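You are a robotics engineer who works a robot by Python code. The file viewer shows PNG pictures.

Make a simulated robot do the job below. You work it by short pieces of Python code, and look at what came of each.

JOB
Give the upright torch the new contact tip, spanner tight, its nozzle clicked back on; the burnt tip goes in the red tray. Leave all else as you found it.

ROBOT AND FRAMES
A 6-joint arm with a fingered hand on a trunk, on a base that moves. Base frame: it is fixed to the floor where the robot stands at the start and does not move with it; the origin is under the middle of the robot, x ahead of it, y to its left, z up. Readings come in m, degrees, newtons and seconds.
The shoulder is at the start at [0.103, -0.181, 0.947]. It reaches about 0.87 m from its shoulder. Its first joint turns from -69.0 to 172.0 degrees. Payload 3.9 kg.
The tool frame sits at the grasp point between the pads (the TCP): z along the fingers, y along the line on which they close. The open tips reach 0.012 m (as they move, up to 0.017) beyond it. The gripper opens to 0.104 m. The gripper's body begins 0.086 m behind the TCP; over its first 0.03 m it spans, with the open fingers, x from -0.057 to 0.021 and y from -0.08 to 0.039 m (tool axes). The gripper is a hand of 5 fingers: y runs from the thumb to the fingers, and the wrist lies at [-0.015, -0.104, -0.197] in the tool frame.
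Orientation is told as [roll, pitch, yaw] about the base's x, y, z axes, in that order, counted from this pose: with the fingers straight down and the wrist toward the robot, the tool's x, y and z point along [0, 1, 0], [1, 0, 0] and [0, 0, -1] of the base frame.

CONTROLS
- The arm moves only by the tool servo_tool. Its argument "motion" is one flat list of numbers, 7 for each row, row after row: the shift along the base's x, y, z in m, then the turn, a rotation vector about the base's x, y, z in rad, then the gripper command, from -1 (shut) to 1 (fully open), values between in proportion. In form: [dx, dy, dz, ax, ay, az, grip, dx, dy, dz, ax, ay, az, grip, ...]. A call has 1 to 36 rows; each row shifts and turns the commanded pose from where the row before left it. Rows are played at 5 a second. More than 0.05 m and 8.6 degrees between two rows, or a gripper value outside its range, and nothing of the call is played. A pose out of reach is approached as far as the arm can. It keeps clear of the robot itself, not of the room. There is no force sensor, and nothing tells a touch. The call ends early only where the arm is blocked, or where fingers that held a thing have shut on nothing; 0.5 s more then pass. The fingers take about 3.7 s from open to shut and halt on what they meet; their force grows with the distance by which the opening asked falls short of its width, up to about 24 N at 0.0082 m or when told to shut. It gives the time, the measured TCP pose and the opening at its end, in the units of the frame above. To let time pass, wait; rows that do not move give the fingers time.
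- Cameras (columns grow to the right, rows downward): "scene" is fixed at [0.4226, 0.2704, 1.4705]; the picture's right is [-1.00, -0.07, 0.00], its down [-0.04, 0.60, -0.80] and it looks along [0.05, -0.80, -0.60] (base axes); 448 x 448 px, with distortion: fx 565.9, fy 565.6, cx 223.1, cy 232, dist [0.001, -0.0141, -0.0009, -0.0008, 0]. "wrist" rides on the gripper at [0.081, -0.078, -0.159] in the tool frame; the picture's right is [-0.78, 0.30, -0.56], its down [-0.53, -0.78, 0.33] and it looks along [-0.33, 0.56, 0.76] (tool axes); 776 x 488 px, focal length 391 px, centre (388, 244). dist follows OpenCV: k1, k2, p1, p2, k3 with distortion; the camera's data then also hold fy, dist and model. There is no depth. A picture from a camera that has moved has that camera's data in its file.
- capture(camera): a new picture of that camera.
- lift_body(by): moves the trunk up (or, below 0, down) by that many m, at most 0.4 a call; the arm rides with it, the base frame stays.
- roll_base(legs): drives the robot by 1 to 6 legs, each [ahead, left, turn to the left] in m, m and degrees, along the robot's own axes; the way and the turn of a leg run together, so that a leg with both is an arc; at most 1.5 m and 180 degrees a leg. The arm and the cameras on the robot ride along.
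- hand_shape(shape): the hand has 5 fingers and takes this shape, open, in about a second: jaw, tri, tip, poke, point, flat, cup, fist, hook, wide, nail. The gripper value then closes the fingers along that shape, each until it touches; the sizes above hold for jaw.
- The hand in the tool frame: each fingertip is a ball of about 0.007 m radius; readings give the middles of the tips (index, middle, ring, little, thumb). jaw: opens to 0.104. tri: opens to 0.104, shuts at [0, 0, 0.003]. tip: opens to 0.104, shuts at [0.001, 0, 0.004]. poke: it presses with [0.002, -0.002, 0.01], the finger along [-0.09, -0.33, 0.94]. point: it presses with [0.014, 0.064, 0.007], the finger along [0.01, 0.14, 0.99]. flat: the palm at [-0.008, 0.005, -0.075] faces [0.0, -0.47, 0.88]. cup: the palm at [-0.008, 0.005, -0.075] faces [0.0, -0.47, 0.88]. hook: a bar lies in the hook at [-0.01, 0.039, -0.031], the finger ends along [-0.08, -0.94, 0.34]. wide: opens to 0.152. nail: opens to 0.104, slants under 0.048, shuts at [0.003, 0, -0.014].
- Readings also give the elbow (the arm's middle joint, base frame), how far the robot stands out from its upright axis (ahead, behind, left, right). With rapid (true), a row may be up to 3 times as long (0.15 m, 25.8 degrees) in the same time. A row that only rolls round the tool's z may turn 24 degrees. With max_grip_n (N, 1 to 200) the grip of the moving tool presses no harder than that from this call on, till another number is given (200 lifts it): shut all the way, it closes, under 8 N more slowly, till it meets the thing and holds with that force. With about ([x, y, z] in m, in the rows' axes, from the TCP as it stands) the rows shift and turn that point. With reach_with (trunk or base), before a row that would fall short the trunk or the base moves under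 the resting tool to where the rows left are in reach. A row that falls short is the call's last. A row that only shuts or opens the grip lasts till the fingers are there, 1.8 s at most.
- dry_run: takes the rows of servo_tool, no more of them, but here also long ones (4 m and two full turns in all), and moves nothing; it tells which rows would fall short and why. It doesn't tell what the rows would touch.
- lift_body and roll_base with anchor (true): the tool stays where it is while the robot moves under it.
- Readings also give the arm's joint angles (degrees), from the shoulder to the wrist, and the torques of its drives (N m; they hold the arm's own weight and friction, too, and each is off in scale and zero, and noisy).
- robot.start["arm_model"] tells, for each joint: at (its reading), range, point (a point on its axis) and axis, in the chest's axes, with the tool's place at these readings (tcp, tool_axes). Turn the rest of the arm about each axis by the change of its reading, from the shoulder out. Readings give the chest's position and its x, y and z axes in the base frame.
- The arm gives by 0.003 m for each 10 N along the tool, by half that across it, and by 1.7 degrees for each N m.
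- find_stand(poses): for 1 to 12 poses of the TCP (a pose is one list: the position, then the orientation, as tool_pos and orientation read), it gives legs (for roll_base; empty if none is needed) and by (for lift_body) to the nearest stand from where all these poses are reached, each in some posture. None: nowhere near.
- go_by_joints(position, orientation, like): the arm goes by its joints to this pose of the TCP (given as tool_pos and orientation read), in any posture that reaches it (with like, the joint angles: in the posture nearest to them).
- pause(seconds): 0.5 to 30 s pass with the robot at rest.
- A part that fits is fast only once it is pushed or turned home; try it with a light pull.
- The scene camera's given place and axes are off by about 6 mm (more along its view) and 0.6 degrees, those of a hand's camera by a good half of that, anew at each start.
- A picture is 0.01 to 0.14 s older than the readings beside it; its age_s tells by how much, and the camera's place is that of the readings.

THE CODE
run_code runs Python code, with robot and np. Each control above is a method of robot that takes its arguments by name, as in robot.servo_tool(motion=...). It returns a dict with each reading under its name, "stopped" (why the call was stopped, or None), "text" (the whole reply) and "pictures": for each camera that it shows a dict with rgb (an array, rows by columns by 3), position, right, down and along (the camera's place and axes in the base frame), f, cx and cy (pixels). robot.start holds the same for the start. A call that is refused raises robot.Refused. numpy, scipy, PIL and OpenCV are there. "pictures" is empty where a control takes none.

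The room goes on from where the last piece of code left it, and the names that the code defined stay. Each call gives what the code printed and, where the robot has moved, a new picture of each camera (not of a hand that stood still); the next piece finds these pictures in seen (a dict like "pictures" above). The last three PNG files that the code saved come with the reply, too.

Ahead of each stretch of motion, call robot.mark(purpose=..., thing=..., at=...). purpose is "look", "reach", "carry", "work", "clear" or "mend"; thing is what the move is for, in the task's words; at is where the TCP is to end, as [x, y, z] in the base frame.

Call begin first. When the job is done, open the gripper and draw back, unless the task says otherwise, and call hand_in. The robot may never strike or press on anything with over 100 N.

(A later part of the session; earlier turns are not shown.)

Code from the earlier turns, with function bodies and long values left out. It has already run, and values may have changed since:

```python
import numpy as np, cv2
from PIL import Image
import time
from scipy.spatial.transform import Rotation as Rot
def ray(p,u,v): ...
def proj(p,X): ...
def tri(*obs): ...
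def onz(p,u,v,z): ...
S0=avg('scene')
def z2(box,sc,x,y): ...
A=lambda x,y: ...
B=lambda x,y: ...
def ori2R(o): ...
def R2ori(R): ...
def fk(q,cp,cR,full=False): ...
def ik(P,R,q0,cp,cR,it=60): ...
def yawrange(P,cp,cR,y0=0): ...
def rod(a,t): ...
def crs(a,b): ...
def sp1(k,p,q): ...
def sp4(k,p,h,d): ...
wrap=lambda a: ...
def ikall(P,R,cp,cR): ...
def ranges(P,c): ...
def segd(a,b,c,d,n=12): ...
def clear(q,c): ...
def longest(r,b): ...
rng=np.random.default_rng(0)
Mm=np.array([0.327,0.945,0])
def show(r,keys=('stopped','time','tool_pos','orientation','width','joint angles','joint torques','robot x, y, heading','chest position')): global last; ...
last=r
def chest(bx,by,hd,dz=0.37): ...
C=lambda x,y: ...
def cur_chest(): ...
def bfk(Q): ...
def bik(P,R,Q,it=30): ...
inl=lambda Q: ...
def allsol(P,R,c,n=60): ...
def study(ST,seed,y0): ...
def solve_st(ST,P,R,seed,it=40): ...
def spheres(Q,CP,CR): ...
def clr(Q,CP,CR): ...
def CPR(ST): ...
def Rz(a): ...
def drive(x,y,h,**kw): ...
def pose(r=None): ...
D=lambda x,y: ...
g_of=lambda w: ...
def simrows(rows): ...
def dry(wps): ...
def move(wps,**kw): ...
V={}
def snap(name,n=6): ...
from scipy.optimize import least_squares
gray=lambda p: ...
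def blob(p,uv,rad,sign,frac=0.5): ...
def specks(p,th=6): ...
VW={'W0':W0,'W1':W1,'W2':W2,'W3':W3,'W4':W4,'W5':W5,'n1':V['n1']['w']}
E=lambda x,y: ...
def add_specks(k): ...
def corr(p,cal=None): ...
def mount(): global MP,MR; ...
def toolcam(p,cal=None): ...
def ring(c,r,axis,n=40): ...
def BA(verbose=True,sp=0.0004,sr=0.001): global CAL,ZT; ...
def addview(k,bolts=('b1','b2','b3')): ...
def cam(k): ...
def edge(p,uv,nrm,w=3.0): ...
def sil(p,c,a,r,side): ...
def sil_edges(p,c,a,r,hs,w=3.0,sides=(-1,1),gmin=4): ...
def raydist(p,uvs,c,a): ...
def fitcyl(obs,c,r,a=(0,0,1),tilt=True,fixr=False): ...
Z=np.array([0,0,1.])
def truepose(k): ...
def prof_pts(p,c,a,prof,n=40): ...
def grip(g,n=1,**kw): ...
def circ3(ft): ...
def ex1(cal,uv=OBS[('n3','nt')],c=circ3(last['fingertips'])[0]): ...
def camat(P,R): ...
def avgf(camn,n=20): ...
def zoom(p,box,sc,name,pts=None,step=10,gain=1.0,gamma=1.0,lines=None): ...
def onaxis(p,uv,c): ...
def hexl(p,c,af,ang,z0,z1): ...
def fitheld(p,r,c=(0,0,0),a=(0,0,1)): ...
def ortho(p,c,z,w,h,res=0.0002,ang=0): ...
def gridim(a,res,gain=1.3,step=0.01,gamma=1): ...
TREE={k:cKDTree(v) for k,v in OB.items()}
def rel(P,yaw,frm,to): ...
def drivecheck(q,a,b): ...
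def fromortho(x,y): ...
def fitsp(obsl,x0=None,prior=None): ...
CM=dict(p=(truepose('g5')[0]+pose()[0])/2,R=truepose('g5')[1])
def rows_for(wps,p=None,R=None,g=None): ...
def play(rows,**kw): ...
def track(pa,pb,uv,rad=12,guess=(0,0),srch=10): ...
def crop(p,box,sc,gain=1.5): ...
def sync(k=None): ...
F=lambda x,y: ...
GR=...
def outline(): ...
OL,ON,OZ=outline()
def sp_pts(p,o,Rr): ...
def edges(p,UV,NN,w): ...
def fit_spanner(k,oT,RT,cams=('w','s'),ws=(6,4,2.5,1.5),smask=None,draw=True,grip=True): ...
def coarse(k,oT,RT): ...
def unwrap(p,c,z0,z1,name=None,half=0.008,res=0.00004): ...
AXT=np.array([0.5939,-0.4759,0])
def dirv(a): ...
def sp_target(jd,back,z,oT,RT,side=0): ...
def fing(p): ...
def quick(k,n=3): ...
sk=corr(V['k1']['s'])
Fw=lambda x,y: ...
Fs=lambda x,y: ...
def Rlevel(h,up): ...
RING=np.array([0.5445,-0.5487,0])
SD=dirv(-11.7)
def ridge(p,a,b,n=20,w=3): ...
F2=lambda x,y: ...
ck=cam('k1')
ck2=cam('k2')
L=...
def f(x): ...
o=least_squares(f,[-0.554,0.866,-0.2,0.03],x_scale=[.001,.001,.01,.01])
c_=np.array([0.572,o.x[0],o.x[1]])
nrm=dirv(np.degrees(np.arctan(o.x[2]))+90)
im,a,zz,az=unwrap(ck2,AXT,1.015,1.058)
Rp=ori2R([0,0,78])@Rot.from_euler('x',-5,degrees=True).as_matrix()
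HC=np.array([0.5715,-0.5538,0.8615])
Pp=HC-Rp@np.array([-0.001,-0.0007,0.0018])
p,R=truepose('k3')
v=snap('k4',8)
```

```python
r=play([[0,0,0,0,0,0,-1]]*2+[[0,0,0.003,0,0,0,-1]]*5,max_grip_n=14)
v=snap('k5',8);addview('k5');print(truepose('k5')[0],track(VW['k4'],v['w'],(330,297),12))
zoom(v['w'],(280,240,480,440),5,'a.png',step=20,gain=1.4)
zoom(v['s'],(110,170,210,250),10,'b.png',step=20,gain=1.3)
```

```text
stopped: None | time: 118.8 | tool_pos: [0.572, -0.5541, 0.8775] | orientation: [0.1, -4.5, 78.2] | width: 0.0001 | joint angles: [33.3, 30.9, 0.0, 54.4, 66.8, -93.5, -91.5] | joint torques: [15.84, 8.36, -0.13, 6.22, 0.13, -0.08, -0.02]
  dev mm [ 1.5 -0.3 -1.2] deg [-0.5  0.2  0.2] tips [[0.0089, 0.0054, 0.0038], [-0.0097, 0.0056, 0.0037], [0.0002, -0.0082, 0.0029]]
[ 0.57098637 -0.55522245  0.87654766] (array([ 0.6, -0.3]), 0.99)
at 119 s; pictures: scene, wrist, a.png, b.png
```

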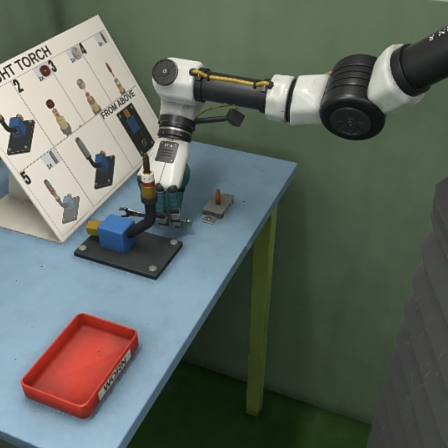

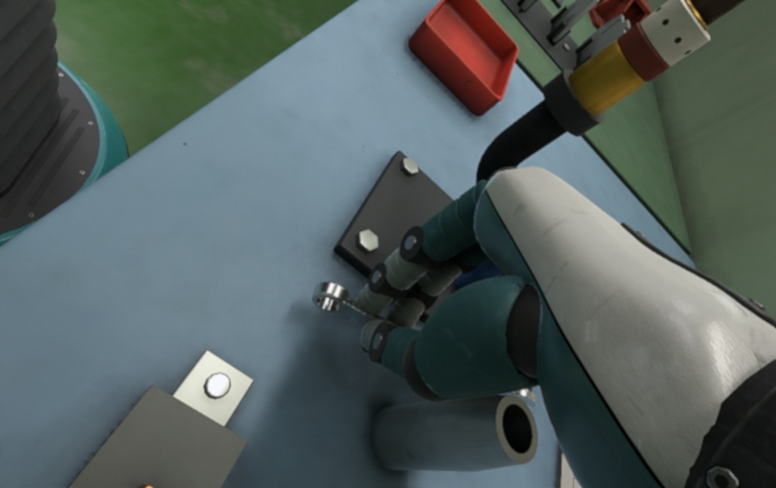

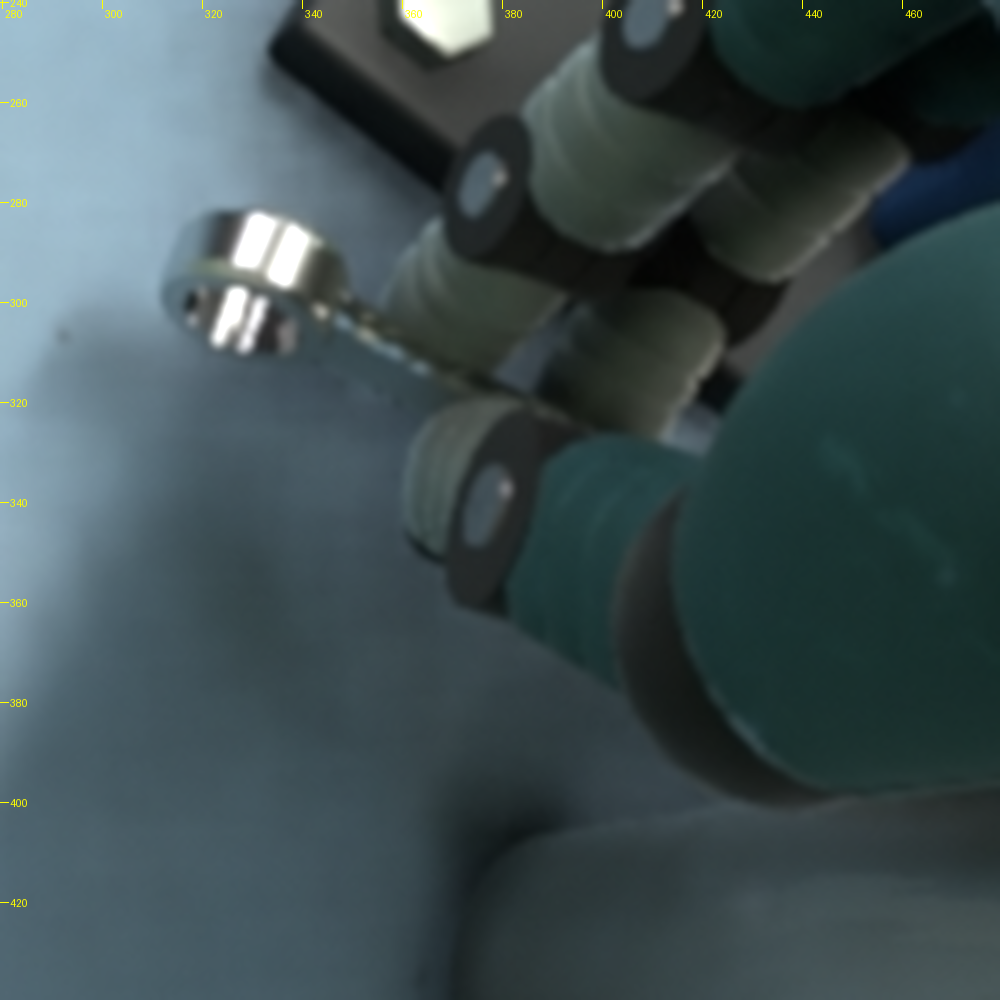

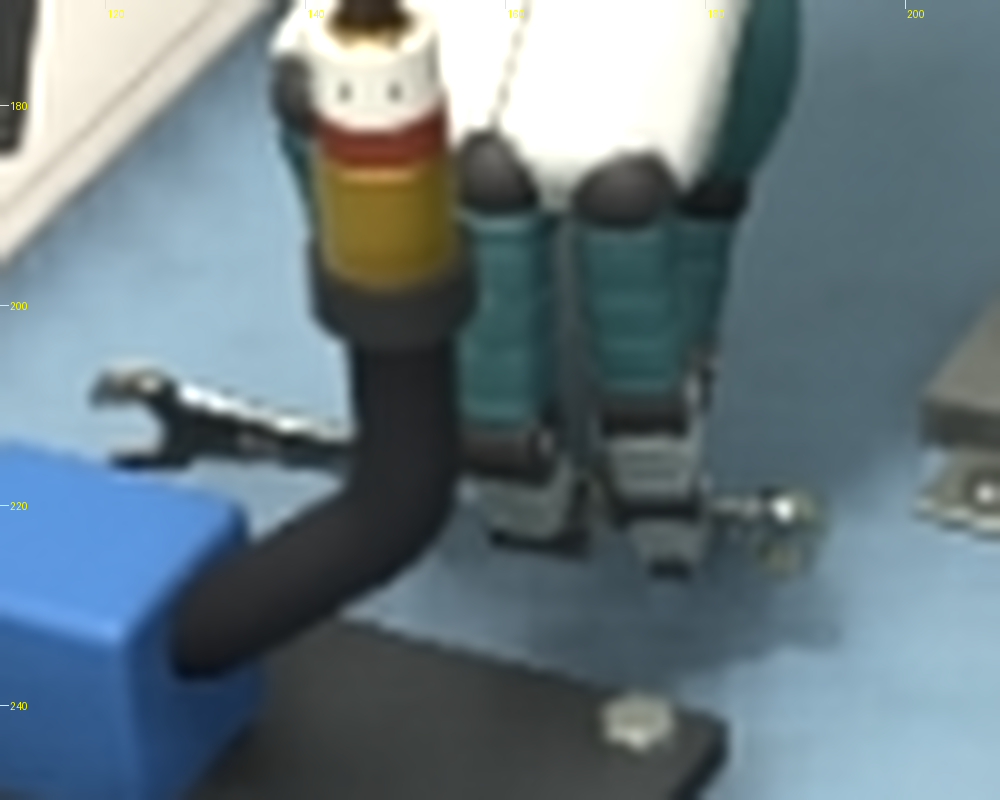

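```python
HELD=np.array([[x,0,0.002] for x in np.arange(-0.11,0.04,0.015)]+[[0,0.035,-0.03],[-0.03,0.025,-0.035],[0,-0.03,-0.04]])
def pathcheck(Qp,held=HELD):
    c=cur_chest();n=len(Qp);o={k:float(v.min().round(3)) for k,v in clr(Qp,np.tile(c[0],(n,1)),np.tile(c[1],(n,1,1))).items()}
    p,r_,_,_=bfk(Qp);X=(p[:,None]+held@r_.transpose(0,2,1))@c[1].T+c[0]
    o['held']={k:float((t.query(X)[0]).min().round(3)) for k,t in TREE.items()};o['minz']=float(X[...,2].min().round(3));return o
c=cur_chest()
Rl=Rlevel(0,1)@Rot.from_euler('x',-5,degrees=True).as_matrix()
for Pl in([0.585,-0.35,1.085],[0.56,-0.34,1.085]):
    ql=allsol(Pl,Rl,c);print(Pl,ql,R2ori(Rl))
    for P0,y0 in[([0.52,-0.56,1.0],65),([0.50,-0.52,1.05],45),([0.54,-0.55,1.09],50),([0.48,-0.45,1.03],30)]:
        q0=[q for q in allsol(P0,ori2R([0,0,y0]),c) if q[5]<0 and q[1]<80]
        if q0:print('  ',P0,y0,q0[0],pathcheck(np.linspace(q0[0],ql[0],40)))
for q in np.linspace([q for q in allsol([0.54,-0.55,1.09],ori2R([0,0,50]),c) if q[5]<0 and q[1]<80][0],ql[0],9):print(fk(q,*c)[0].round(3))
for h in(-40,-20,0,20,40,50):
    R=Rlevel(h,1)@Rot.from_euler('x',-5,degrees=True).as_matrix();so=allsol(AXT+[0,0,1.032]+0.097*R[:,0],R,c);print(h,[(q.tolist(),pathcheck(q[None])) for q in so if q[5]>0 and abs(q[4])<90])
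```

```text
[0.585, -0.35, 1.085] [[-4.5 -9.3  0.  89.7 -7.3 46.9 -2.8]] [180. -85. 180.]
   [0.52, -0.56, 1.0] 65 [ 12.6  51.4   0.   97.7  83.3 -85.6 -53.2] {'torch': -0.04, 'card': 0.136, 'block': 0.069, 'newtip': 0.127, 'noz': 0.064, 'wall': 0.099, 'table': 0.084, 'held': {'torch': 0.006, 'card': 0.083, 'block': 0.032, 'newtip': 0.129, 'noz': 0.044}, 'minz': 0.942}
   [0.5, -0.52, 1.05] 45 [ -2.3  67.5   0.  119.8  79.4 -63.3 -17. ] {'torch': -0.007, 'card': 0.205, 'block': 0.124, 'newtip': 0.149, 'noz': 0.125, 'wall': 0.038, 'table': 0.091, 'held': {'torch': 0.004, 'card': 0.146, 'block': 0.127, 'newtip': 0.175, 'noz': 0.115}, 'minz': 1.036}
   [0.54, -0.55, 1.09] 50 [ 16.8  57.4   0.  107.4  81.9 -83.2 -28.7] {'torch': -0.031, 'card': 0.164, 'block': 0.114, 'newtip': 0.152, 'noz': 0.122, 'wall': 0.083, 'table': 0.089, 'held': {'torch': 0.015, 'card': 0.108, 'block': 0.121, 'newtip': 0.215, 'noz': 0.132}, 'minz': 1.031}
   [0.48, -0.45, 1.03] 30 [ -3.2  42.6   0.  132.7  47.6 -80.3   2.7] {'torch': 0.004, 'card': 0.233, 'block': 0.14, 'newtip': 0.193, 'noz': 0.161, 'wall': 0.111, 'table': 0.093, 'held': {'torch': 0.003, 'card': 0.175, 'block': 0.12, 'newtip': 0.165, 'noz': 0.108}, 'minz': 1.026}
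[0.56, -0.34, 1.085] [[ -8.7 -11.6   0.   93.1 -10.2  47.6  -1.8]] [180. -85. 180.]
   [0.52, -0.56, 1.0] 65 [ 12.6  51.4   0.   97.7  83.3 -85.6 -53.2] {'torch': -0.04, 'card': 0.142, 'block': 0.062, 'newtip': 0.129, 'noz': 0.062, 'wall': 0.099, 'table': 0.09, 'held': {'torch': 0.001, 'card': 0.088, 'block': 0.025, 'newtip': 0.129, 'noz': 0.041}, 'minz': 0.935}
   [0.5, -0.52, 1.05] 45 [ -2.3  67.5   0.  119.8  79.4 -63.3 -17. ] {'torch': -0.006, 'card': 0.211, 'block': 0.127, 'newtip': 0.157, 'noz': 0.127, 'wall': 0.038, 'table': 0.102, 'held': {'torch': 0.004, 'card': 0.152, 'block': 0.123, 'newtip': 0.175, 'noz': 0.112}, 'minz': 1.032}
   [0.54, -0.55, 1.09] 50 [ 16.8  57.4   0.  107.4  81.9 -83.2 -28.7] {'torch': -0.029, 'card': 0.169, 'block': 0.113, 'newtip': 0.156, 'noz': 0.12, 'wall': 0.083, 'table': 0.099, 'held': {'torch': 0.001, 'card': 0.112, 'block': 0.114, 'newtip': 0.214, 'noz': 0.121}, 'minz': 1.024}
   [0.48, -0.45, 1.03] 30 [ -3.2  42.6   0.  132.7  47.6 -80.3   2.7] {'torch': 0.003, 'card': 0.242, 'block': 0.145, 'newtip': 0.202, 'noz': 0.166, 'wall': 0.111, 'table': 0.11, 'held': {'torch': 0.002, 'card': 0.183, 'block': 0.118, 'newtip': 0.165, 'noz': 0.107}, 'minz': 1.025}
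[ 0.54 -0.55  1.09]
[ 0.597 -0.529  1.061]
[ 0.639 -0.515  1.042]
[ 0.665 -0.503  1.03 ]
[ 0.672 -0.489  1.027]
[ 0.663 -0.469  1.031]
[ 0.639 -0.438  1.043]
[ 0.604 -0.394  1.061]
[ 0.56  -0.34   1.084]
-40 [([18.8, -12.7, 0.0, 55.4, 23.7, 73.0, -50.1], {'torch': 0.053, 'card': 0.236, 'block': 0.105, 'newtip': 0.27, 'noz': 0.203, 'wall': 0.314, 'table': 0.012, 'held': {'torch': 0.004, 'card': 0.207, 'block': 0.122, 'newtip': 0.222, 'noz': 0.143}, 'minz': 0.999})]
-20 [([6.4, -10.4, 0.0, 70.5, 11.2, 59.6, -29.1], {'torch': 0.052, 'card': 0.259, 'block': 0.109, 'newtip': 0.249, 'noz': 0.197, 'wall': 0.314, 'table': 0.029, 'held': {'torch': 0.005, 'card': 0.229, 'block': 0.122, 'newtip': 0.222, 'noz': 0.142}, 'minz': 0.999})]
0 [([-0.8, -3.9, 0.0, 76.3, -1.4, 56.6, -3.4], {'torch': 0.052, 'card': 0.275, 'block': 0.115, 'newtip': 0.21, 'noz': 0.184, 'wall': 0.314, 'table': 0.041, 'held': {'torch': 0.004, 'card': 0.227, 'block': 0.123, 'newtip': 0.225, 'noz': 0.142}, 'minz': 0.999})]
20 [([-3.4, 5.4, 0.0, 75.0, -10.5, 63.0, 20.8], {'torch': 0.053, 'card': 0.283, 'block': 0.12, 'newtip': 0.155, 'noz': 0.165, 'wall': 0.289, 'table': 0.036, 'held': {'torch': 0.004, 'card': 0.223, 'block': 0.123, 'newtip': 0.228, 'noz': 0.143}, 'minz': 0.999})]
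40 [([-0.7, 14.3, 0.0, 66.4, -16.5, 77.2, 41.0], {'torch': 0.052, 'card': 0.278, 'block': 0.116, 'newtip': 0.094, 'noz': 0.141, 'wall': 0.247, 'table': 0.013, 'held': {'torch': 0.005, 'card': 0.221, 'block': 0.122, 'newtip': 0.23, 'noz': 0.145}, 'minz': 0.998})]
50 [([3.2, 17.6, 0.0, 58.9, -19.5, 86.8, 49.6], {'torch': 0.052, 'card': 0.27, 'block': 0.113, 'newtip': 0.062, 'noz': 0.126, 'wall': 0.238, 'table': -0.008, 'held': {'torch': 0.007, 'card': 0.22, 'block': 0.122, 'newtip': 0.219, 'noz': 0.146}, 'minz': 0.999})]
at 119 s; pictures: none, as the robot has not moved
```

```python
best=[];t=time.time()
def Rpitch(h,pt): return ori2R([0,pt,h])
qA=np.array([[20,35,0,90,60,-80,-50.]])
while time.time()-t<40:
    P0=rng.uniform([0.44,-0.56,1.03],[0.56,-0.36,1.16]);o0=[0,rng.uniform(-40,0),rng.uniform(10,60)]
    P1=rng.uniform([0.48,-0.42,1.09],[0.59,-0.32,1.16]);o1=[0,rng.uniform(-95,-75),rng.uniform(0,20)]
    q0,k0=bik((c[1].T@(P0-c[0]))[None],(c[1].T@ori2R(o0))[None],qA,15);q1,k1=bik((c[1].T@(P1-c[0]))[None],(c[1].T@ori2R(o1))[None],ql[:1].copy(),12)
    if not(k0[0] and k1[0] and inl(q0[0]) and inl(q1[0]) and q1[0,5]>20 and -105<q0[0,5]<-20 and q0[0,3]<130 and q0[0,1]<55 and q1[0,1]>-8):continue
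    pc=pathcheck(np.linspace(q0[0],q1[0],20));m=min(pc['torch'],pc['held']['torch'],pc['wall'])
    if m>0.06:best.append((np.linalg.norm(P0-[0.57,-0.555,0.97])+np.linalg.norm(P1-P0)+np.linalg.norm(P1-[0.596,-0.37,1.07]),m,P0.round(3),np.round(o0),P1.round(3),np.round(o1),q0[0].round(),q1[0].round()))
best.sort(key=lambda a:a[0])
for b in best[:8]:print(b)
```

```text
(np.float64(0.32748299065536096), 0.061, array([ 0.557, -0.426,  1.134]), array([  0., -17.,  35.]), array([ 0.544, -0.386,  1.121]), array([  0., -87.,  17.]), array([ 12.,  44.,   0., 129.,  59., -73.,   0.]), array([-14.,   8.,   0., 106., -12.,  34.,  23.]))
(np.float64(0.353007148261006), 0.068, array([ 0.556, -0.385,  1.133]), array([  0., -32.,  42.]), array([ 0.574, -0.35 ,  1.141]), array([  0., -90.,  13.]), array([  3.,  47.,   0., 130.,  66., -50.,  -9.]), array([ -7.,  -3.,   0., 103., -20.,  32.,  22.]))
(np.float64(0.36707742713520936), 0.061, array([ 0.552, -0.396,  1.148]), array([  0., -14.,  56.]), array([ 0.58 , -0.411,  1.154]), array([  0., -89.,   5.]), array([ 24.,  39.,   0., 121.,  75., -88., -18.]), array([ -8.,   5.,   0., 110.,   1.,  25.,   4.]))
(np.float64(0.3723735597746345), 0.061, array([ 0.531, -0.393,  1.14 ]), array([ 0., -9., 55.]), array([ 0.555, -0.362,  1.153]), array([  0., -95.,  11.]), array([ 23.,  37.,   0., 126.,  71., -94., -14.]), array([ -9.,  -3.,   0., 105., -14.,  37.,  16.]))
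(np.float64(0.3812647093822712), 0.064, array([ 0.522, -0.421,  1.147]), array([  0., -10.,  47.]), array([ 0.544, -0.353,  1.129]), array([  0., -89.,  13.]), array([ 16.,  50.,   0., 130.,  73., -81.,  -6.]), array([-13.,  -2.,   0., 107., -19.,  34.,  21.]))
(np.float64(0.39103022289427486), 0.067, array([ 0.517, -0.456,  1.133]), array([ 0., -4., 39.]), array([ 0.586, -0.365,  1.147]), array([  0., -85.,   6.]), array([ 13.,  54.,   0., 129.,  69., -82.,   0.]), array([ -7.,  -4.,   0., 108., -17.,  22.,  15.]))
(np.float64(0.4081086995274136), 0.062, array([ 0.537, -0.379,  1.127]), array([  0., -13.,  48.]), array([ 0.51 , -0.348,  1.153]), array([  0., -80.,  18.]), array([ 17.,  34.,   0., 129.,  63., -88., -11.]), array([-20.,   3.,   0., 119., -32.,  23.,  40.]))
(np.float64(0.41111900813684843), 0.062, array([ 0.522, -0.38 ,  1.149]), array([  0., -13.,  58.]), array([ 0.584, -0.344,  1.149]), array([  0., -93.,  17.]), array([ 21.,  40.,   0., 128.,  76., -88., -14.]), array([ -4.,  -1.,   0., 100., -20.,  37.,  25.]))
at 119 s; pictures: none, as the robot has not moved
```

```python
def pathrows(rows):
    p,R=CM['p'],CM['R'];c=cur_chest();q=np.array([last['joint angles']],float);Qs=[];off=fk(q[0],*c)[0]-p
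    for w in rows:
        p=p+w[:3];R=Rot.from_rotvec(w[3:6]).as_matrix()@R
        q,ok=bik((c[1].T@(p+off-c[0]))[None],(c[1].T@R)[None],q,8);Qs.append(q[0])
    return np.array(Qs)
robot.mark(purpose='carry',thing='spanner',at=[0.596,-0.379,1.032])
wps=[(CM['p']+[0,0.001,0.075],None,None,0.015),([0.555,-0.555,1.04],ori2R([0,-8,66]),None,0.03),([0.545,-0.52,1.125],ori2R([0,-18,56]),None,0.03),([0.55,-0.385,1.14],ori2R([0,-32,45]),None,0.03)]
dry(wps);Qp=pathrows(rows_for(wps));print(pathcheck(Qp[4:]));print(Qp[::2].round())
```

```text
{'n': 18, 'bad': [], 'q': [3.0, 52.0, 0.0, 130.0, 72.0, -48.0, -11.0], 'torch': 0.014, 'card': 0.14, 'block': 0.028, 'newtip': 0.094, 'noz': 0.013, 'wall': 0.036, 'table': 0.166}
every row is in reach
fingertips at the last pose, as now bent (base frame): [[0.549, -0.374, 1.139], [0.562, -0.387, 1.139], [0.542, -0.429, 1.194], [0.547, -0.44, 1.196], [0.547, -0.388, 1.133]]
{'torch': 0.014, 'card': 0.166, 'block': 0.071, 'newtip': 0.131, 'noz': 0.052, 'wall': 0.034, 'table': 0.215, 'held': {'torch': 0.039, 'card': 0.091, 'block': 0.057, 'newtip': 0.11, 'noz': 0.029}, 'minz': 0.941}
[[ 33.  32.   0.  57.  69. -95. -90.]
 [ 31.  34.   0.  63.  71. -97. -85.]
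 [ 31.  35.   0.  68.  73. -98. -81.]
 [ 27.  40.   0.  78.  80. -97. -71.]
 [ 22.  50.   0.  90.  90. -88. -56.]
 [ 16.  59.   0.  99.  99. -77. -48.]
 [ 10.  71.   0. 107. 109. -61. -42.]
 [  4.  72.   0. 118. 103. -47. -32.]
 [  2.  62.   0. 127.  83. -43. -16.]]
at 119 s; pictures: scene, wrist
```

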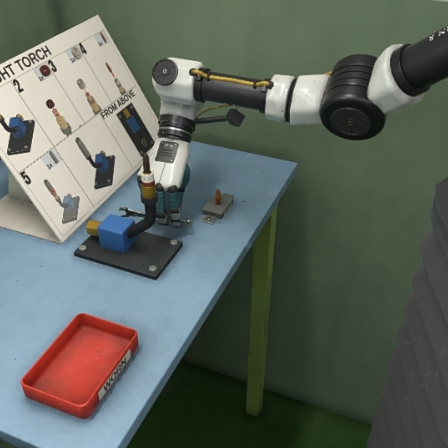

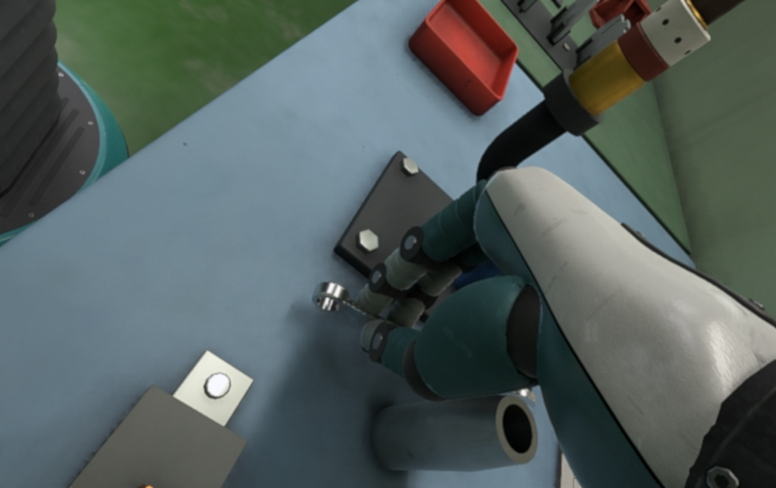

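```python
print([onz(corr(S0),*a,0)@Mm for a in[(185,362),(300,400),(440,445)]])
wps=[(CM['p']+[0,0.0,0.075],None,None,0.015),([0.558,-0.56,1.04],ori2R([0,-4,62]),None,0.03),([0.555,-0.53,1.12],ori2R([0,-4,48]),None,0.03),([0.555,-0.46,1.14],ori2R([0,-12,42]),None,0.03),([0.556,-0.385,1.14],ori2R([0,-32,42]),None,0.03)]
dry(wps);pc=pathcheck(pathrows(rows_for(wps))[4:]);print(pc)
if pc['wall']>0.06:
    r=move(wps);v=snap('l1',8);addview('l1');print(track(VW['k5'],v['w'],(330,297),12))
    o1=[0,-90,10];P1=[0.578,-0.35,1.14];q1=allsol(P1,ori2R(o1),cur_chest());print(q1,pathcheck(np.linspace(last['joint angles'],q1[0],30)))
    zoom(v['s'],(90,80,220,180),8,'b.png',step=20,gain=1.2)
```

```text
[np.float64(-0.7004885999999999), np.float64(-0.7067043), np.float64(-0.7169951999999999)]
{'n': 17, 'bad': [], 'q': [4.0, 48.0, 0.0, 131.0, 66.0, -51.0, -8.0], 'torch': 0.015, 'card': 0.142, 'block': 0.03, 'newtip': 0.096, 'noz': 0.014, 'wall': 0.087, 'table': 0.168}
every row is in reach
fingertips at the last pose, as now bent (base frame): [[0.555, -0.374, 1.139], [0.568, -0.389, 1.139], [0.545, -0.429, 1.194], [0.55, -0.441, 1.196], [0.553, -0.389, 1.133]]
{'torch': 0.015, 'card': 0.172, 'block': 0.083, 'newtip': 0.141, 'noz': 0.063, 'wall': 0.084, 'table': 0.227, 'held': {'torch': 0.04, 'card': 0.097, 'block': 0.065, 'newtip': 0.115, 'noz': 0.035}, 'minz': 0.953}
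stopped: None | time: 123.2 | tool_pos: [0.5571, -0.3836, 1.1397] | orientation: [0.4, -31.8, 41.9] | width: 0.0001 | joint angles: [4.6, 45.8, 0.0, 130.4, 64.8, -52.6, -7.7] | joint torques: [9.62, 9.37, -0.16, 4.58, -0.53, 1.18, -0.06]
  dev mm [ 1.1  1.4 -0.3] deg [0.1 0.4 0.1] tips [[0.0094, 0.0037, 0.0033], [-0.0097, 0.0056, 0.0037], [0.0002, -0.0082, 0.0029]]
(array([-0.1,  0.6]), 0.77)
[[ -6.9  -4.1   0.  103.  -17.7  31.9  17.1]] {'torch': 0.067, 'card': 0.284, 'block': 0.204, 'newtip': 0.224, 'noz': 0.223, 'wall': 0.112, 'table': 0.15, 'held': {'torch': 0.078, 'card': 0.216, 'block': 0.221, 'newtip': 0.3, 'noz': 0.219}, 'minz': 1.109}
at 123 s; pictures: scene, wrist, b.png
```

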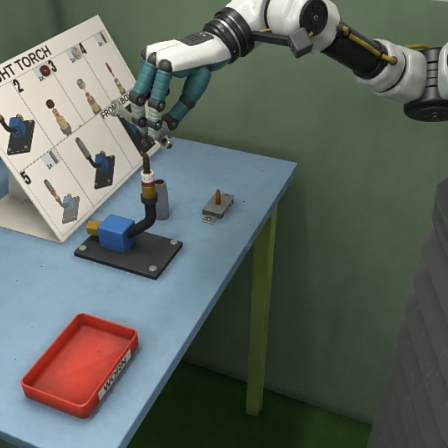

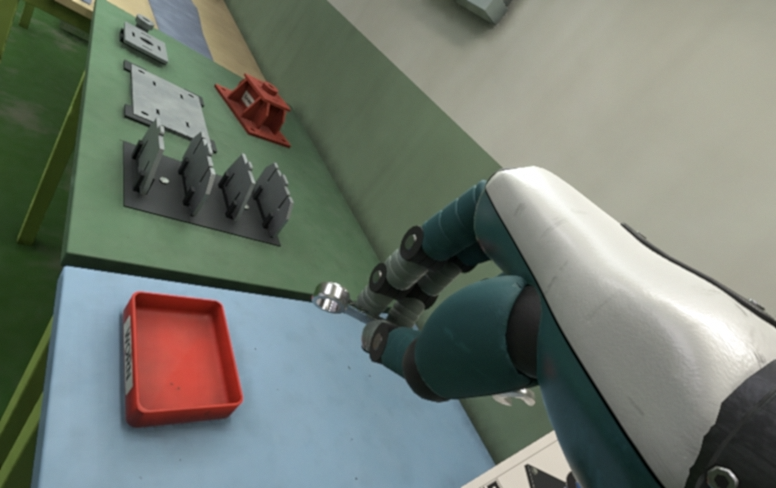

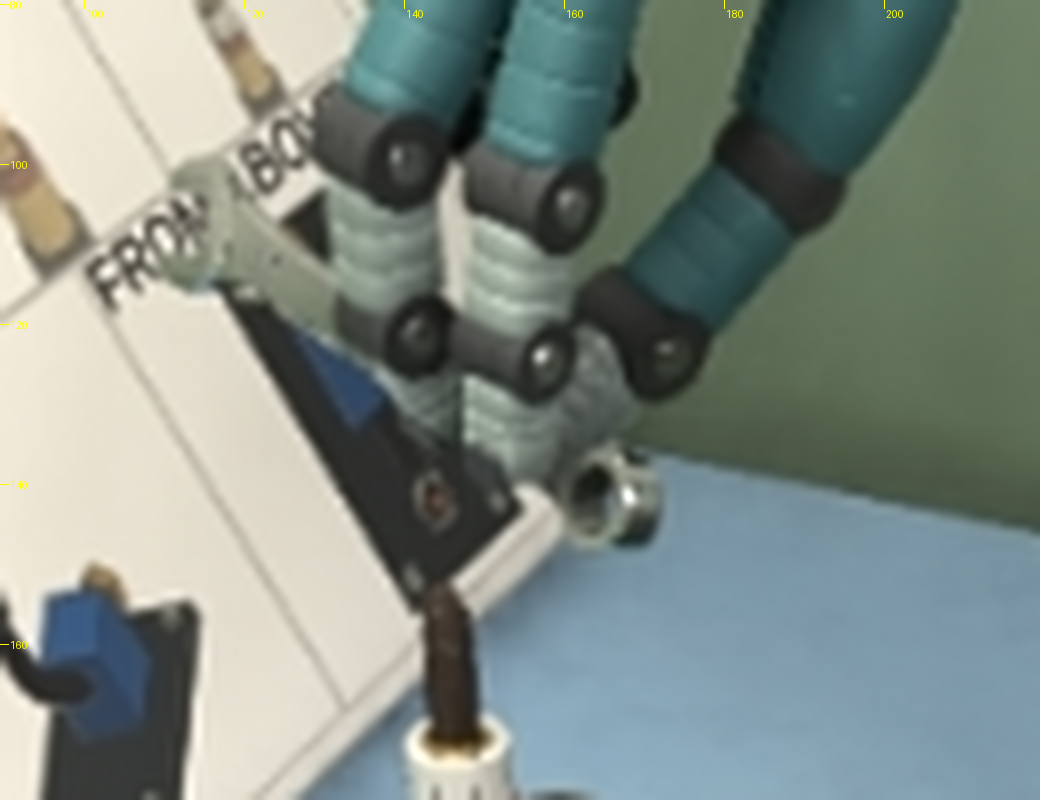

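```python
r=robot.go_by_joints(position=P1,orientation=o1,like=q1[0].tolist());show(r);print(r['fingertips'])
v=snap('l2',10);VW['l2']=v['w'];sync('l2');print(track(VW['l1'],v['w'],(330,297),12))
zoom(v['s'],(90,70,220,190),8,'b.png',step=20,gain=1.2)
zoom(v['w'],(295,260,565,430),4,'a.png',step=20,gain=1.4)
```

```text
Traceback (most recent call last):
  File "code83", line 2, in <module>
    r=robot.go_by_joints(position=P1,orientation=o1,like=q1[0].tolist());show(r);print(r['fingertips'])
Refused: it found no way there; nothing moved
at 123 s; pictures: scene, wrist
```

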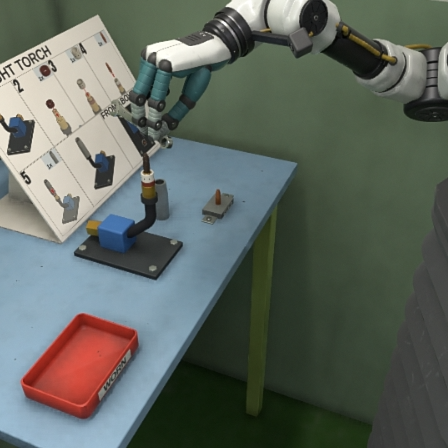

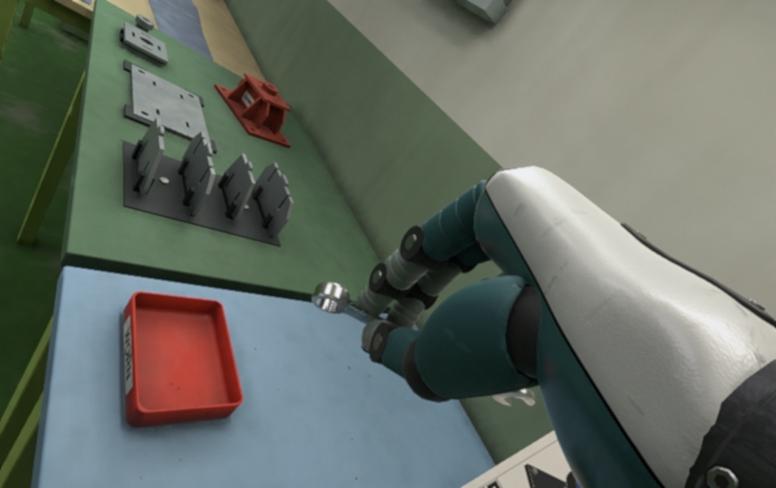

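```python
def lev(h,z=1.032,back=0,tilt=-3):
    R=Rlevel(h,1)@Rot.from_euler('x',tilt,degrees=True).as_matrix();return AXT+[0,0,z]+(0.097+back)*R[:,0],R
def fs(ps): 
    r=robot.find_stand(poses=[[*map(float,P),*map(float,R2ori(R))] for P,R in ps]);return r['legs'],r['by']
import warnings;warnings.filterwarnings('ignore')
print('P1',fs([(P1,ori2R(o1))]))
for h in(-20,0,10,20,30,40):
    print(h,fs([lev(h)]),fs([lev(h,1.075)]),fs([lev(h,1.14)]))
print(fs([lev(0),lev(20),lev(40),lev(0,1.075),lev(0,1.032,0.025),lev(10,1.14,0.02)]))
print(fs([lev(-25),lev(0),lev(20),lev(40),lev(0,1.075),lev(-20,1.032,0.025),lev(10,1.14,0.02)]))
```

```text
P1 ([], -0.1)
-20 ([], -0.1) ([], 0.0) ([], 0.0)
0 ([], -0.1) ([[0.0, 0.075, 0.0]], 0.0) ([], 0.0)
10 ([], -0.1) ([], 0.0) ([], 0.0)
20 ([], -0.1) ([], 0.0) ([], 0.0)
30 ([], -0.1) ([], 0.0) ([], 0.0)
40 ([], -0.1) ([], 0.0) ([], 0.0)
([[0.0, 0.075, 0.0]], -0.1)
([[0.0, 0.075, 0.0]], -0.1)
at 123 s; pictures: scene, wrist
```

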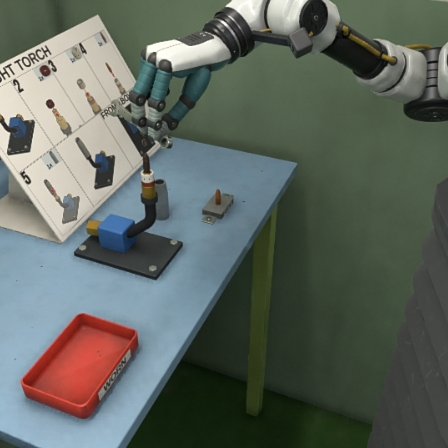

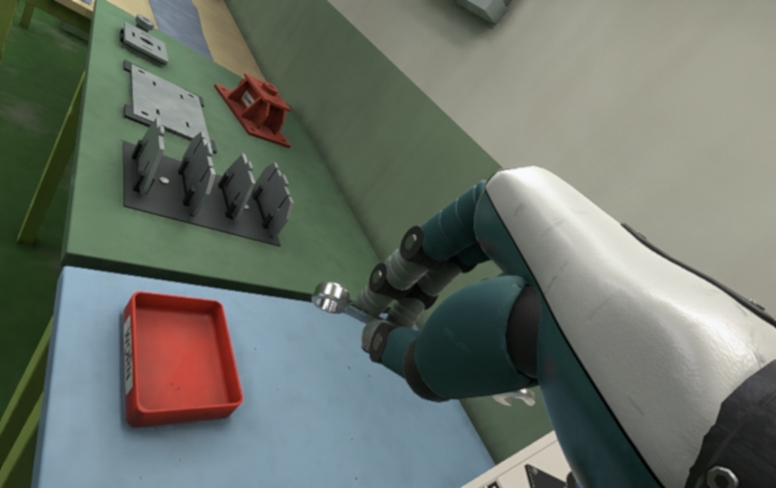

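```python
def longrows(ps):
    p,R=CM['p'],CM['R'];rows=[]
    for P,Rn in ps:
        rows.append([*(np.array(P)-p),*Rot.from_matrix(Rn@R.T).as_rotvec(),GR]);p,R=np.array(P),Rn
    return np.array(rows)
def dtxt(rows): return '\n'.join(l for l in robot.dry_run(motion=np.ravel(rows).tolist())['text'].split('\n') if not l.startswith('fingertips'))
c=cur_chest();q0=np.array(last['joint angles']);off=CM['p']-fk(q0,*c)[0]
def jposes(qs,n):
    out=[]
    for a,b,k in zip(qs[:-1],qs[1:],n):
        for q in np.linspace(a,b,k+1)[1:]:
            p,R=fk(q,*c);u_,_,v_=np.linalg.svd(R);out.append((p+off,u_@v_))
    return out
print(dtxt(longrows([(P1,ori2R(o1))])));print('--')
ps=jposes([q0,q1[0]],[16]);print(dtxt(longrows(ps)));print('--')
qa=allsol(*lev(20,1.14),c);print(qa)
ps=jposes([q0,qa[0]],[16]);print(dtxt(longrows(ps)));print('--')
print(dtxt(longrows(ps+[lev(20,1.075),lev(20),lev(40),lev(10),lev(0),lev(-20)])))
```

```text
would fall short: row 1 (row 1: the arm can't take that pose from this posture; short by 0.01 m and 15.0 degrees; the last pose is in reach with the trunk moved by -0.1 m; with reach_with the robot looks for a place from which the rows are in reach)
--
would fall short: row 15, 16 (row 15: the arm would meet the robot's body; short by 0.011 m and 1.0 degrees; the last pose is in reach with the trunk moved by -0.1 m; with reach_with the robot looks for a place from which the rows are in reach)
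--
[[  -7.9    8.7    0.   100.4  -10.9   40.4   25.9]
 [  -7.8   31.7    0.    99.3 -163.9  -41.7 -159.9]]
every row is in reach
--
would fall short: row 21, 22 (row 21: the arm would meet the robot's body; short by 0.016 m and 10.0 degrees; another posture of the arm reaches the last pose; with reach_with the robot looks for a place from which the rows are in reach)
at 123 s; pictures: scene, wrist
```

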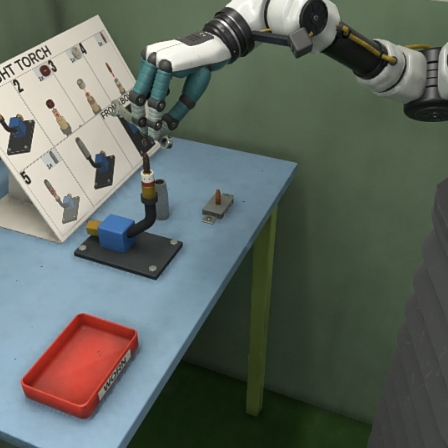

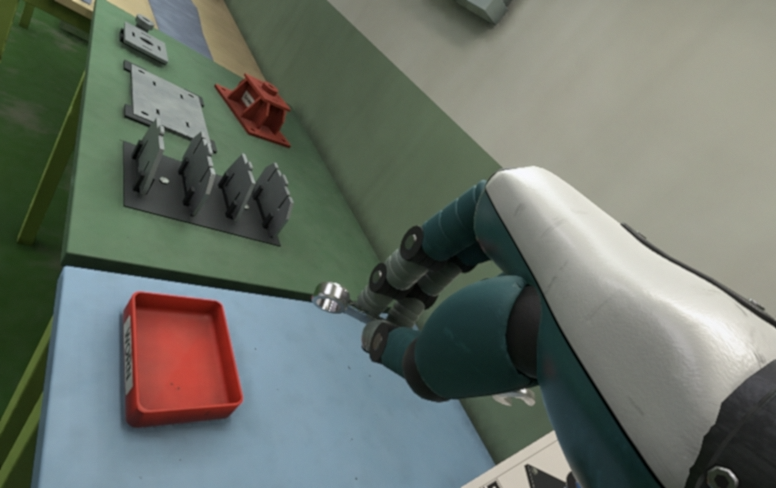

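```python
r=drive(0.08,-0.118,2.0);sync()
c=cur_chest();q0=np.array(last['joint angles']);off=CM['p']-fk(q0,*c)[0]
P_,R_l=lev(3,1.11,0.015);qa=[q for q in allsol(P_-off,R_l,c) if q[5]>0 and abs(q[4])<90];print(qa)
ps=jposes([q0,qa[0]],[18]);rows=longrows(ps);print(np.linalg.norm(rows[:,:3],axis=1).max(),np.degrees(np.linalg.norm(rows[:,3:6],axis=1)).max())
pc=pathcheck(np.linspace(q0,qa[0],30));print(pc)
tx=dtxt(longrows(ps+[lev(0,1.075,0.02),lev(0,1.032,0.02),lev(0),lev(-8),lev(20),lev(40)]));print(tx)
if tx.startswith('every') and pc['held']['torch']>0.035 and pc['torch']>0.04:
    r=play(rows)
    v=snap('l2',10);VW['l2']=v['w'];sync('l2');print(track(VW['l1'],v['w'],(330,297),12))
    zoom(v['s'],(90,90,220,210),8,'b.png',step=20,gain=1.2)
    zoom(v['w'],(295,260,565,488),4,'a.png',step=20,gain=1.4)
```

```text
stopped: None | time: 124.9 | tool_pos: [0.5581, -0.3119, 1.1386] | orientation: [-0.1, -31.5, 41.9] | width: 0.0001 | joint angles: [4.6, 45.7, 0.0, 130.4, 64.7, -52.8, -8.0] | joint torques: [8.74, 9.02, -0.1, 4.55, -0.58, 1.19, -0.09] | robot x, y, heading: [0.0828, -0.1191, 1.7] | chest position: [0.0495, -0.1209, 1.3485]
[array([-6.1,  6.6,  0. , 97.6,  6.2, 38.5,  0.6])]
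0.01860570502896492 5.8371919520454485
{'torch': 0.058, 'card': 0.288, 'block': 0.18, 'newtip': 0.228, 'noz': 0.223, 'wall': 0.18, 'table': 0.118, 'held': {'torch': 0.053, 'card': 0.22, 'block': 0.202, 'newtip': 0.289, 'noz': 0.212}, 'minz': 1.081}
every row is in reach
stopped: None | time: 129.6 | tool_pos: [0.588, -0.365, 1.1119] | orientation: [-179.1, -87.0, -177.8] | width: 0.0001 | joint angles: [-6.0, 6.6, 0.0, 97.6, 5.9, 38.4, 0.7] | joint torques: [6.91, 2.67, -0.07, 8.18, -0.88, 0.85, -0.08]
  dev mm [ 0.1 -0.9  1.8] deg [-0.  -0.   0.1] tips [[0.0072, 0.0042, 0.0037], [-0.0093, 0.0048, 0.0034], [-0.0014, -0.009, 0.0035]]
(array([ 2.3, -6.4]), 0.45)
at 130 s; pictures: scene, wrist, b.png, a.png
```

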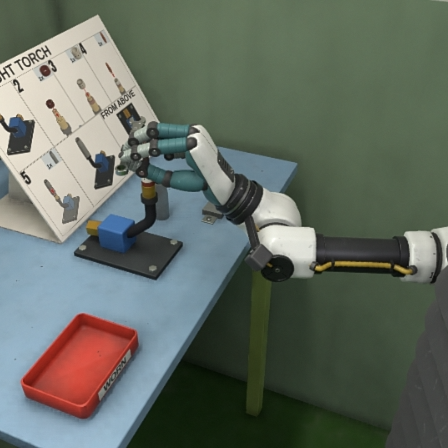

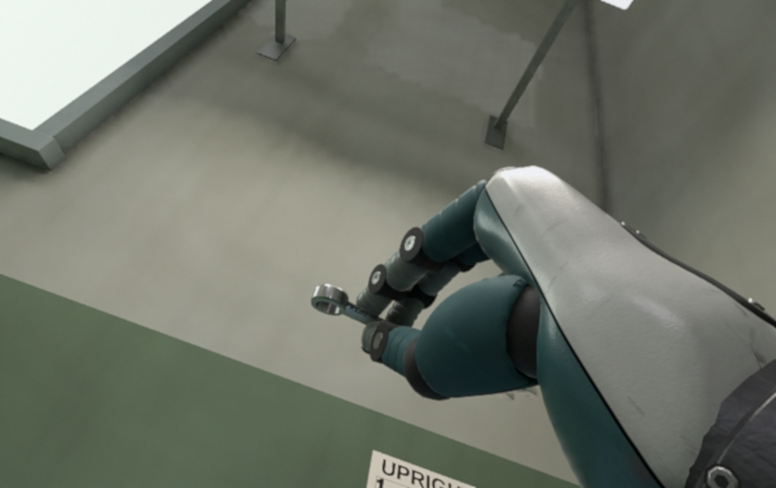

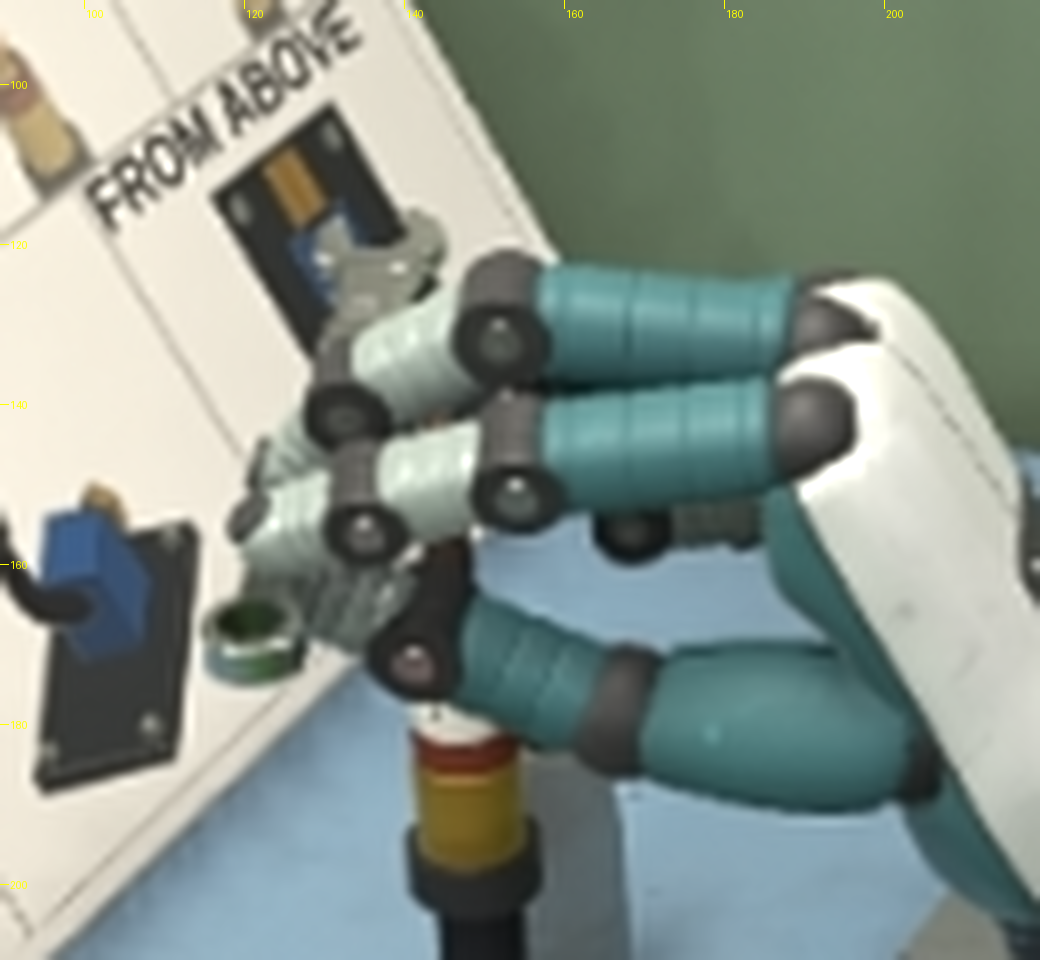

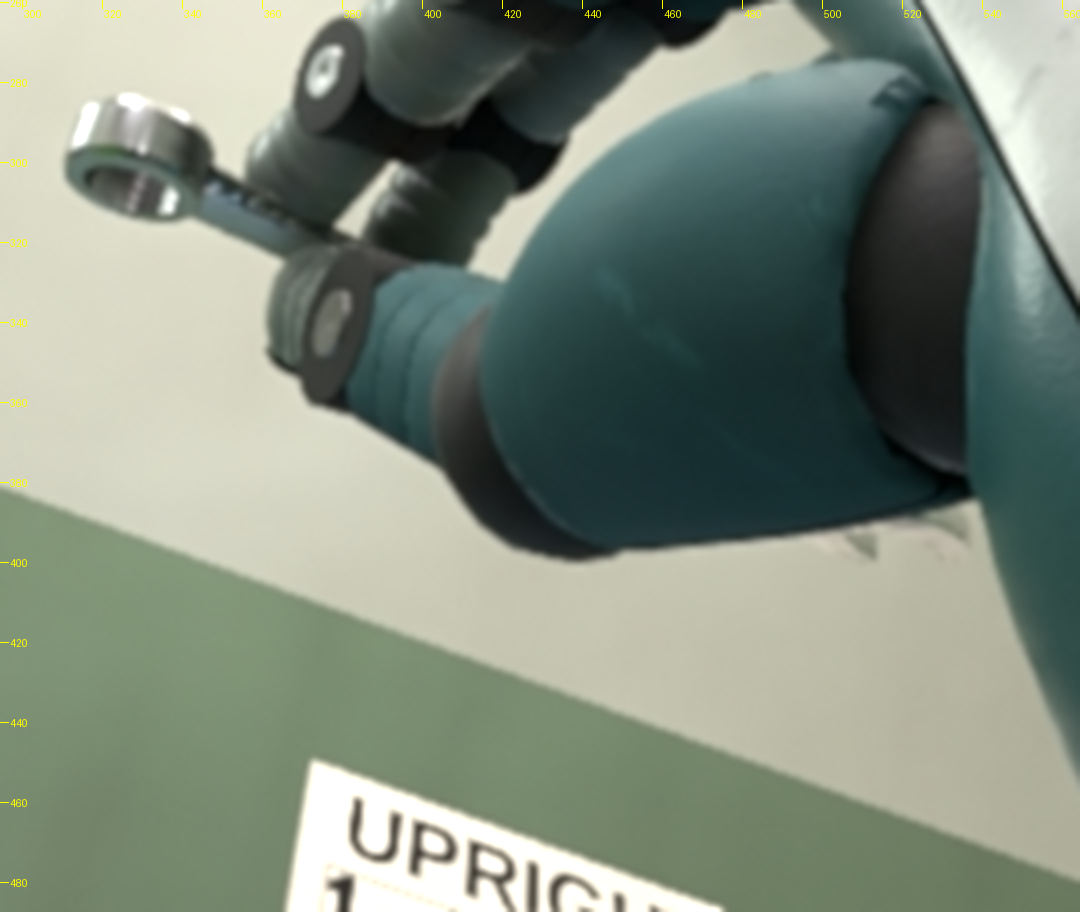

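```python
RC=np.array([0.1233,0.0004,0]);Rj=Rz(15)
MP_={'tipP_b':Rj@[-0.0094,0.0054,-0.0043],'tipM_b':Rj@[-0.0094,-0.0054,-0.0043],'tipP_t':Rj@[-0.009,0.0058,-0.0003],'tipM_t':Rj@[-0.009,-0.0058,-0.0003],'apex_t':Rj@[0.0058,0,0],'ring_t':RC+[0,0,0.0012],'ring_b':RC+[0,0,-0.0057],'ring_c':RC+[0,0,-0.00225]}
RTL=np.array([[1.,0,0],[0,0,1],[0,-1,0]])
def ringmodel(c,o,Rr):
    a=np.radians(np.arange(0,360,12));n=np.c_[np.cos(a),np.sin(a),0*a];d=Rr.T@(c['position']-o)-RC;near=n@d>0;up=d[2]>0
    zf,zb=(0.0012,-0.0057) if up else (-0.0057,0.0012);m=np.cos(a)>-0.6
    X=np.vstack([RC+0.00525*n+[0,0,zf],(RC+0.0079*n+np.c_[0*a,0*a,np.where(near,zb,zf)])[m]]);T=np.cross(Z,np.vstack([n,n[m]]));return X,T
def fit_level(k,man,oT,RT,draw=True,ringw=0.5):
    p,R=truepose(k);o=p+R@oT;Rr=R@RT;C_={'w':corr(VW[k]),'s':corr(V[k]['s'])};D_=None
    for w in(0,2,1.2,1):
        if w and ringw:
            c=C_['w'];X,T=ringmodel(c,o,Rr);UV=proj(c,o+X@Rr.T);T=proj(c,o+(X+T*0.0003)@Rr.T)-UV;T/=np.linalg.norm(T,axis=1)[:,None];NN=np.c_[-T[:,1],T[:,0]]
            E_,g=edges(c,UV,NN,w);m=g>8;D_=(c,X[m],E_[m],NN[m])
        def f(x):
            R2=Rr@cv2.Rodrigues(x[3:])[0];o2=o+x[:3]
            out=[(proj(C_[cn],o2+R2@MP_[n])-uv)*(1.5 if cn=='s' else 1) for cn,n,uv in man]
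            if D_:out.append(((proj(D_[0],o2+D_[1]@R2.T)-D_[2])*D_[3]).sum(1)*ringw)
            return np.r_[np.concatenate(out),x[3:]]
        s_=least_squares(f,np.zeros(6),x_scale=[.001]*3+[.02]*3,loss='soft_l1',f_scale=0.6);o=o+s_.x[:3];Rr=Rr@cv2.Rodrigues(s_.x[3:])[0]
    e=Rot.from_matrix(Rr).as_euler('ZYX',degrees=True);oT=R.T@(o-p);RT=R.T@Rr;jd=wrap(e[0]+195)
    print('jaw',o.round(4),'dir',jd.round(1),'pitch,roll',e[1:].round(1),'| back,side mm',(-(o-AXT)@dirv(jd)*1000).round(1),((o-AXT)@dirv(jd+90)*1000).round(1),'| tool',oT.round(4),Rot.from_matrix(RTL.T@RT).as_euler('ZYX',degrees=True).round(1),'grip z',(oT+RT@[-oT[0],0.0005,0])[2].round(4),'res',s_.fun[:2*len(man)].round(1))
    if draw: draw_level(k,o,Rr)
    return oT,RT,o,Rr
def draw_level(k,o,Rr):
    c=corr(VW[k]);P3=np.vstack([ringmodel(c,o,Rr)[0],np.c_[OL,OZ[:,1]][OL[:,0]<0.013]]);UV=proj(c,o+P3@Rr.T)
    zoom(c,(300,270,370,330),7,'a.png',UV,gain=1.4);a=np.array(Image.open('a.png'));zoom(c,(480,370,550,430),7,'a.png',UV,gain=1.4);b=np.array(Image.open('a.png'))
    zoom(c,(300,270,370,330),7,'a.png',gain=1.4);a2=np.array(Image.open('a.png'));zoom(c,(480,370,550,430),7,'a.png',gain=1.4);b2=np.array(Image.open('a.png'))
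    Image.fromarray(np.vstack([np.hstack([a2,b2]),np.hstack([a,b])])).save('a.png')
    c=corr(V[k]['s']);UV=proj(c,o+np.vstack([ringmodel(c,o,Rr)[0][::2],sp_pts(c,o,Rr)[0]])@Rr.T);u,v_=((UV.max(0)+UV.min(0))/2).astype(int);global SB_;SB_=(u-28,v_-42,u+28,v_+42)
    zoom(c,SB_,11,'b.png',gain=1.2);a=np.array(Image.open('b.png'));zoom(c,SB_,11,'b.png',UV,gain=1.2);Image.fromarray(np.hstack([a,np.array(Image.open('b.png'))])).save('b.png')
Fw=lambda x,y:np.array(z2((295,260),4,x,y));Fs=lambda x,y:np.array(z2((90,90),8,x,y))
man=[('w','ring_b',Fw(133,190)),('w','ring_c',Fw(139,157)),('w','tipM_b',Fw(875,558)),('w','tipP_b',Fw(968,541)),('s','ring_t',Fs(252,620)),('s','tipP_t',Fs(415,214)),('s','tipM_t',Fs(333,222)),('s','apex_t',Fs(378,262))]
oT,RT,o,Rr=fit_level('l2',man,np.array([-0.097,0,0.002]),RTL)
```

```text
jaw [ 0.5976 -0.4605  1.1216] dir -73.5 pitch,roll [4.3 8.3] | back,side mm 13.7 7.9 | tool [-0.0966  0.0104  0.0029] [-1.5  4.3 11.2] grip z 0.0048 res [-0.3 -1.2 -0.1  0.8  0.5  0.3 -5.3  1.8  0.8 -0.3 -1.4 -4.7  1.9 -3.3  1.  -5.2]
at 130 s; pictures: a.png, b.png
```

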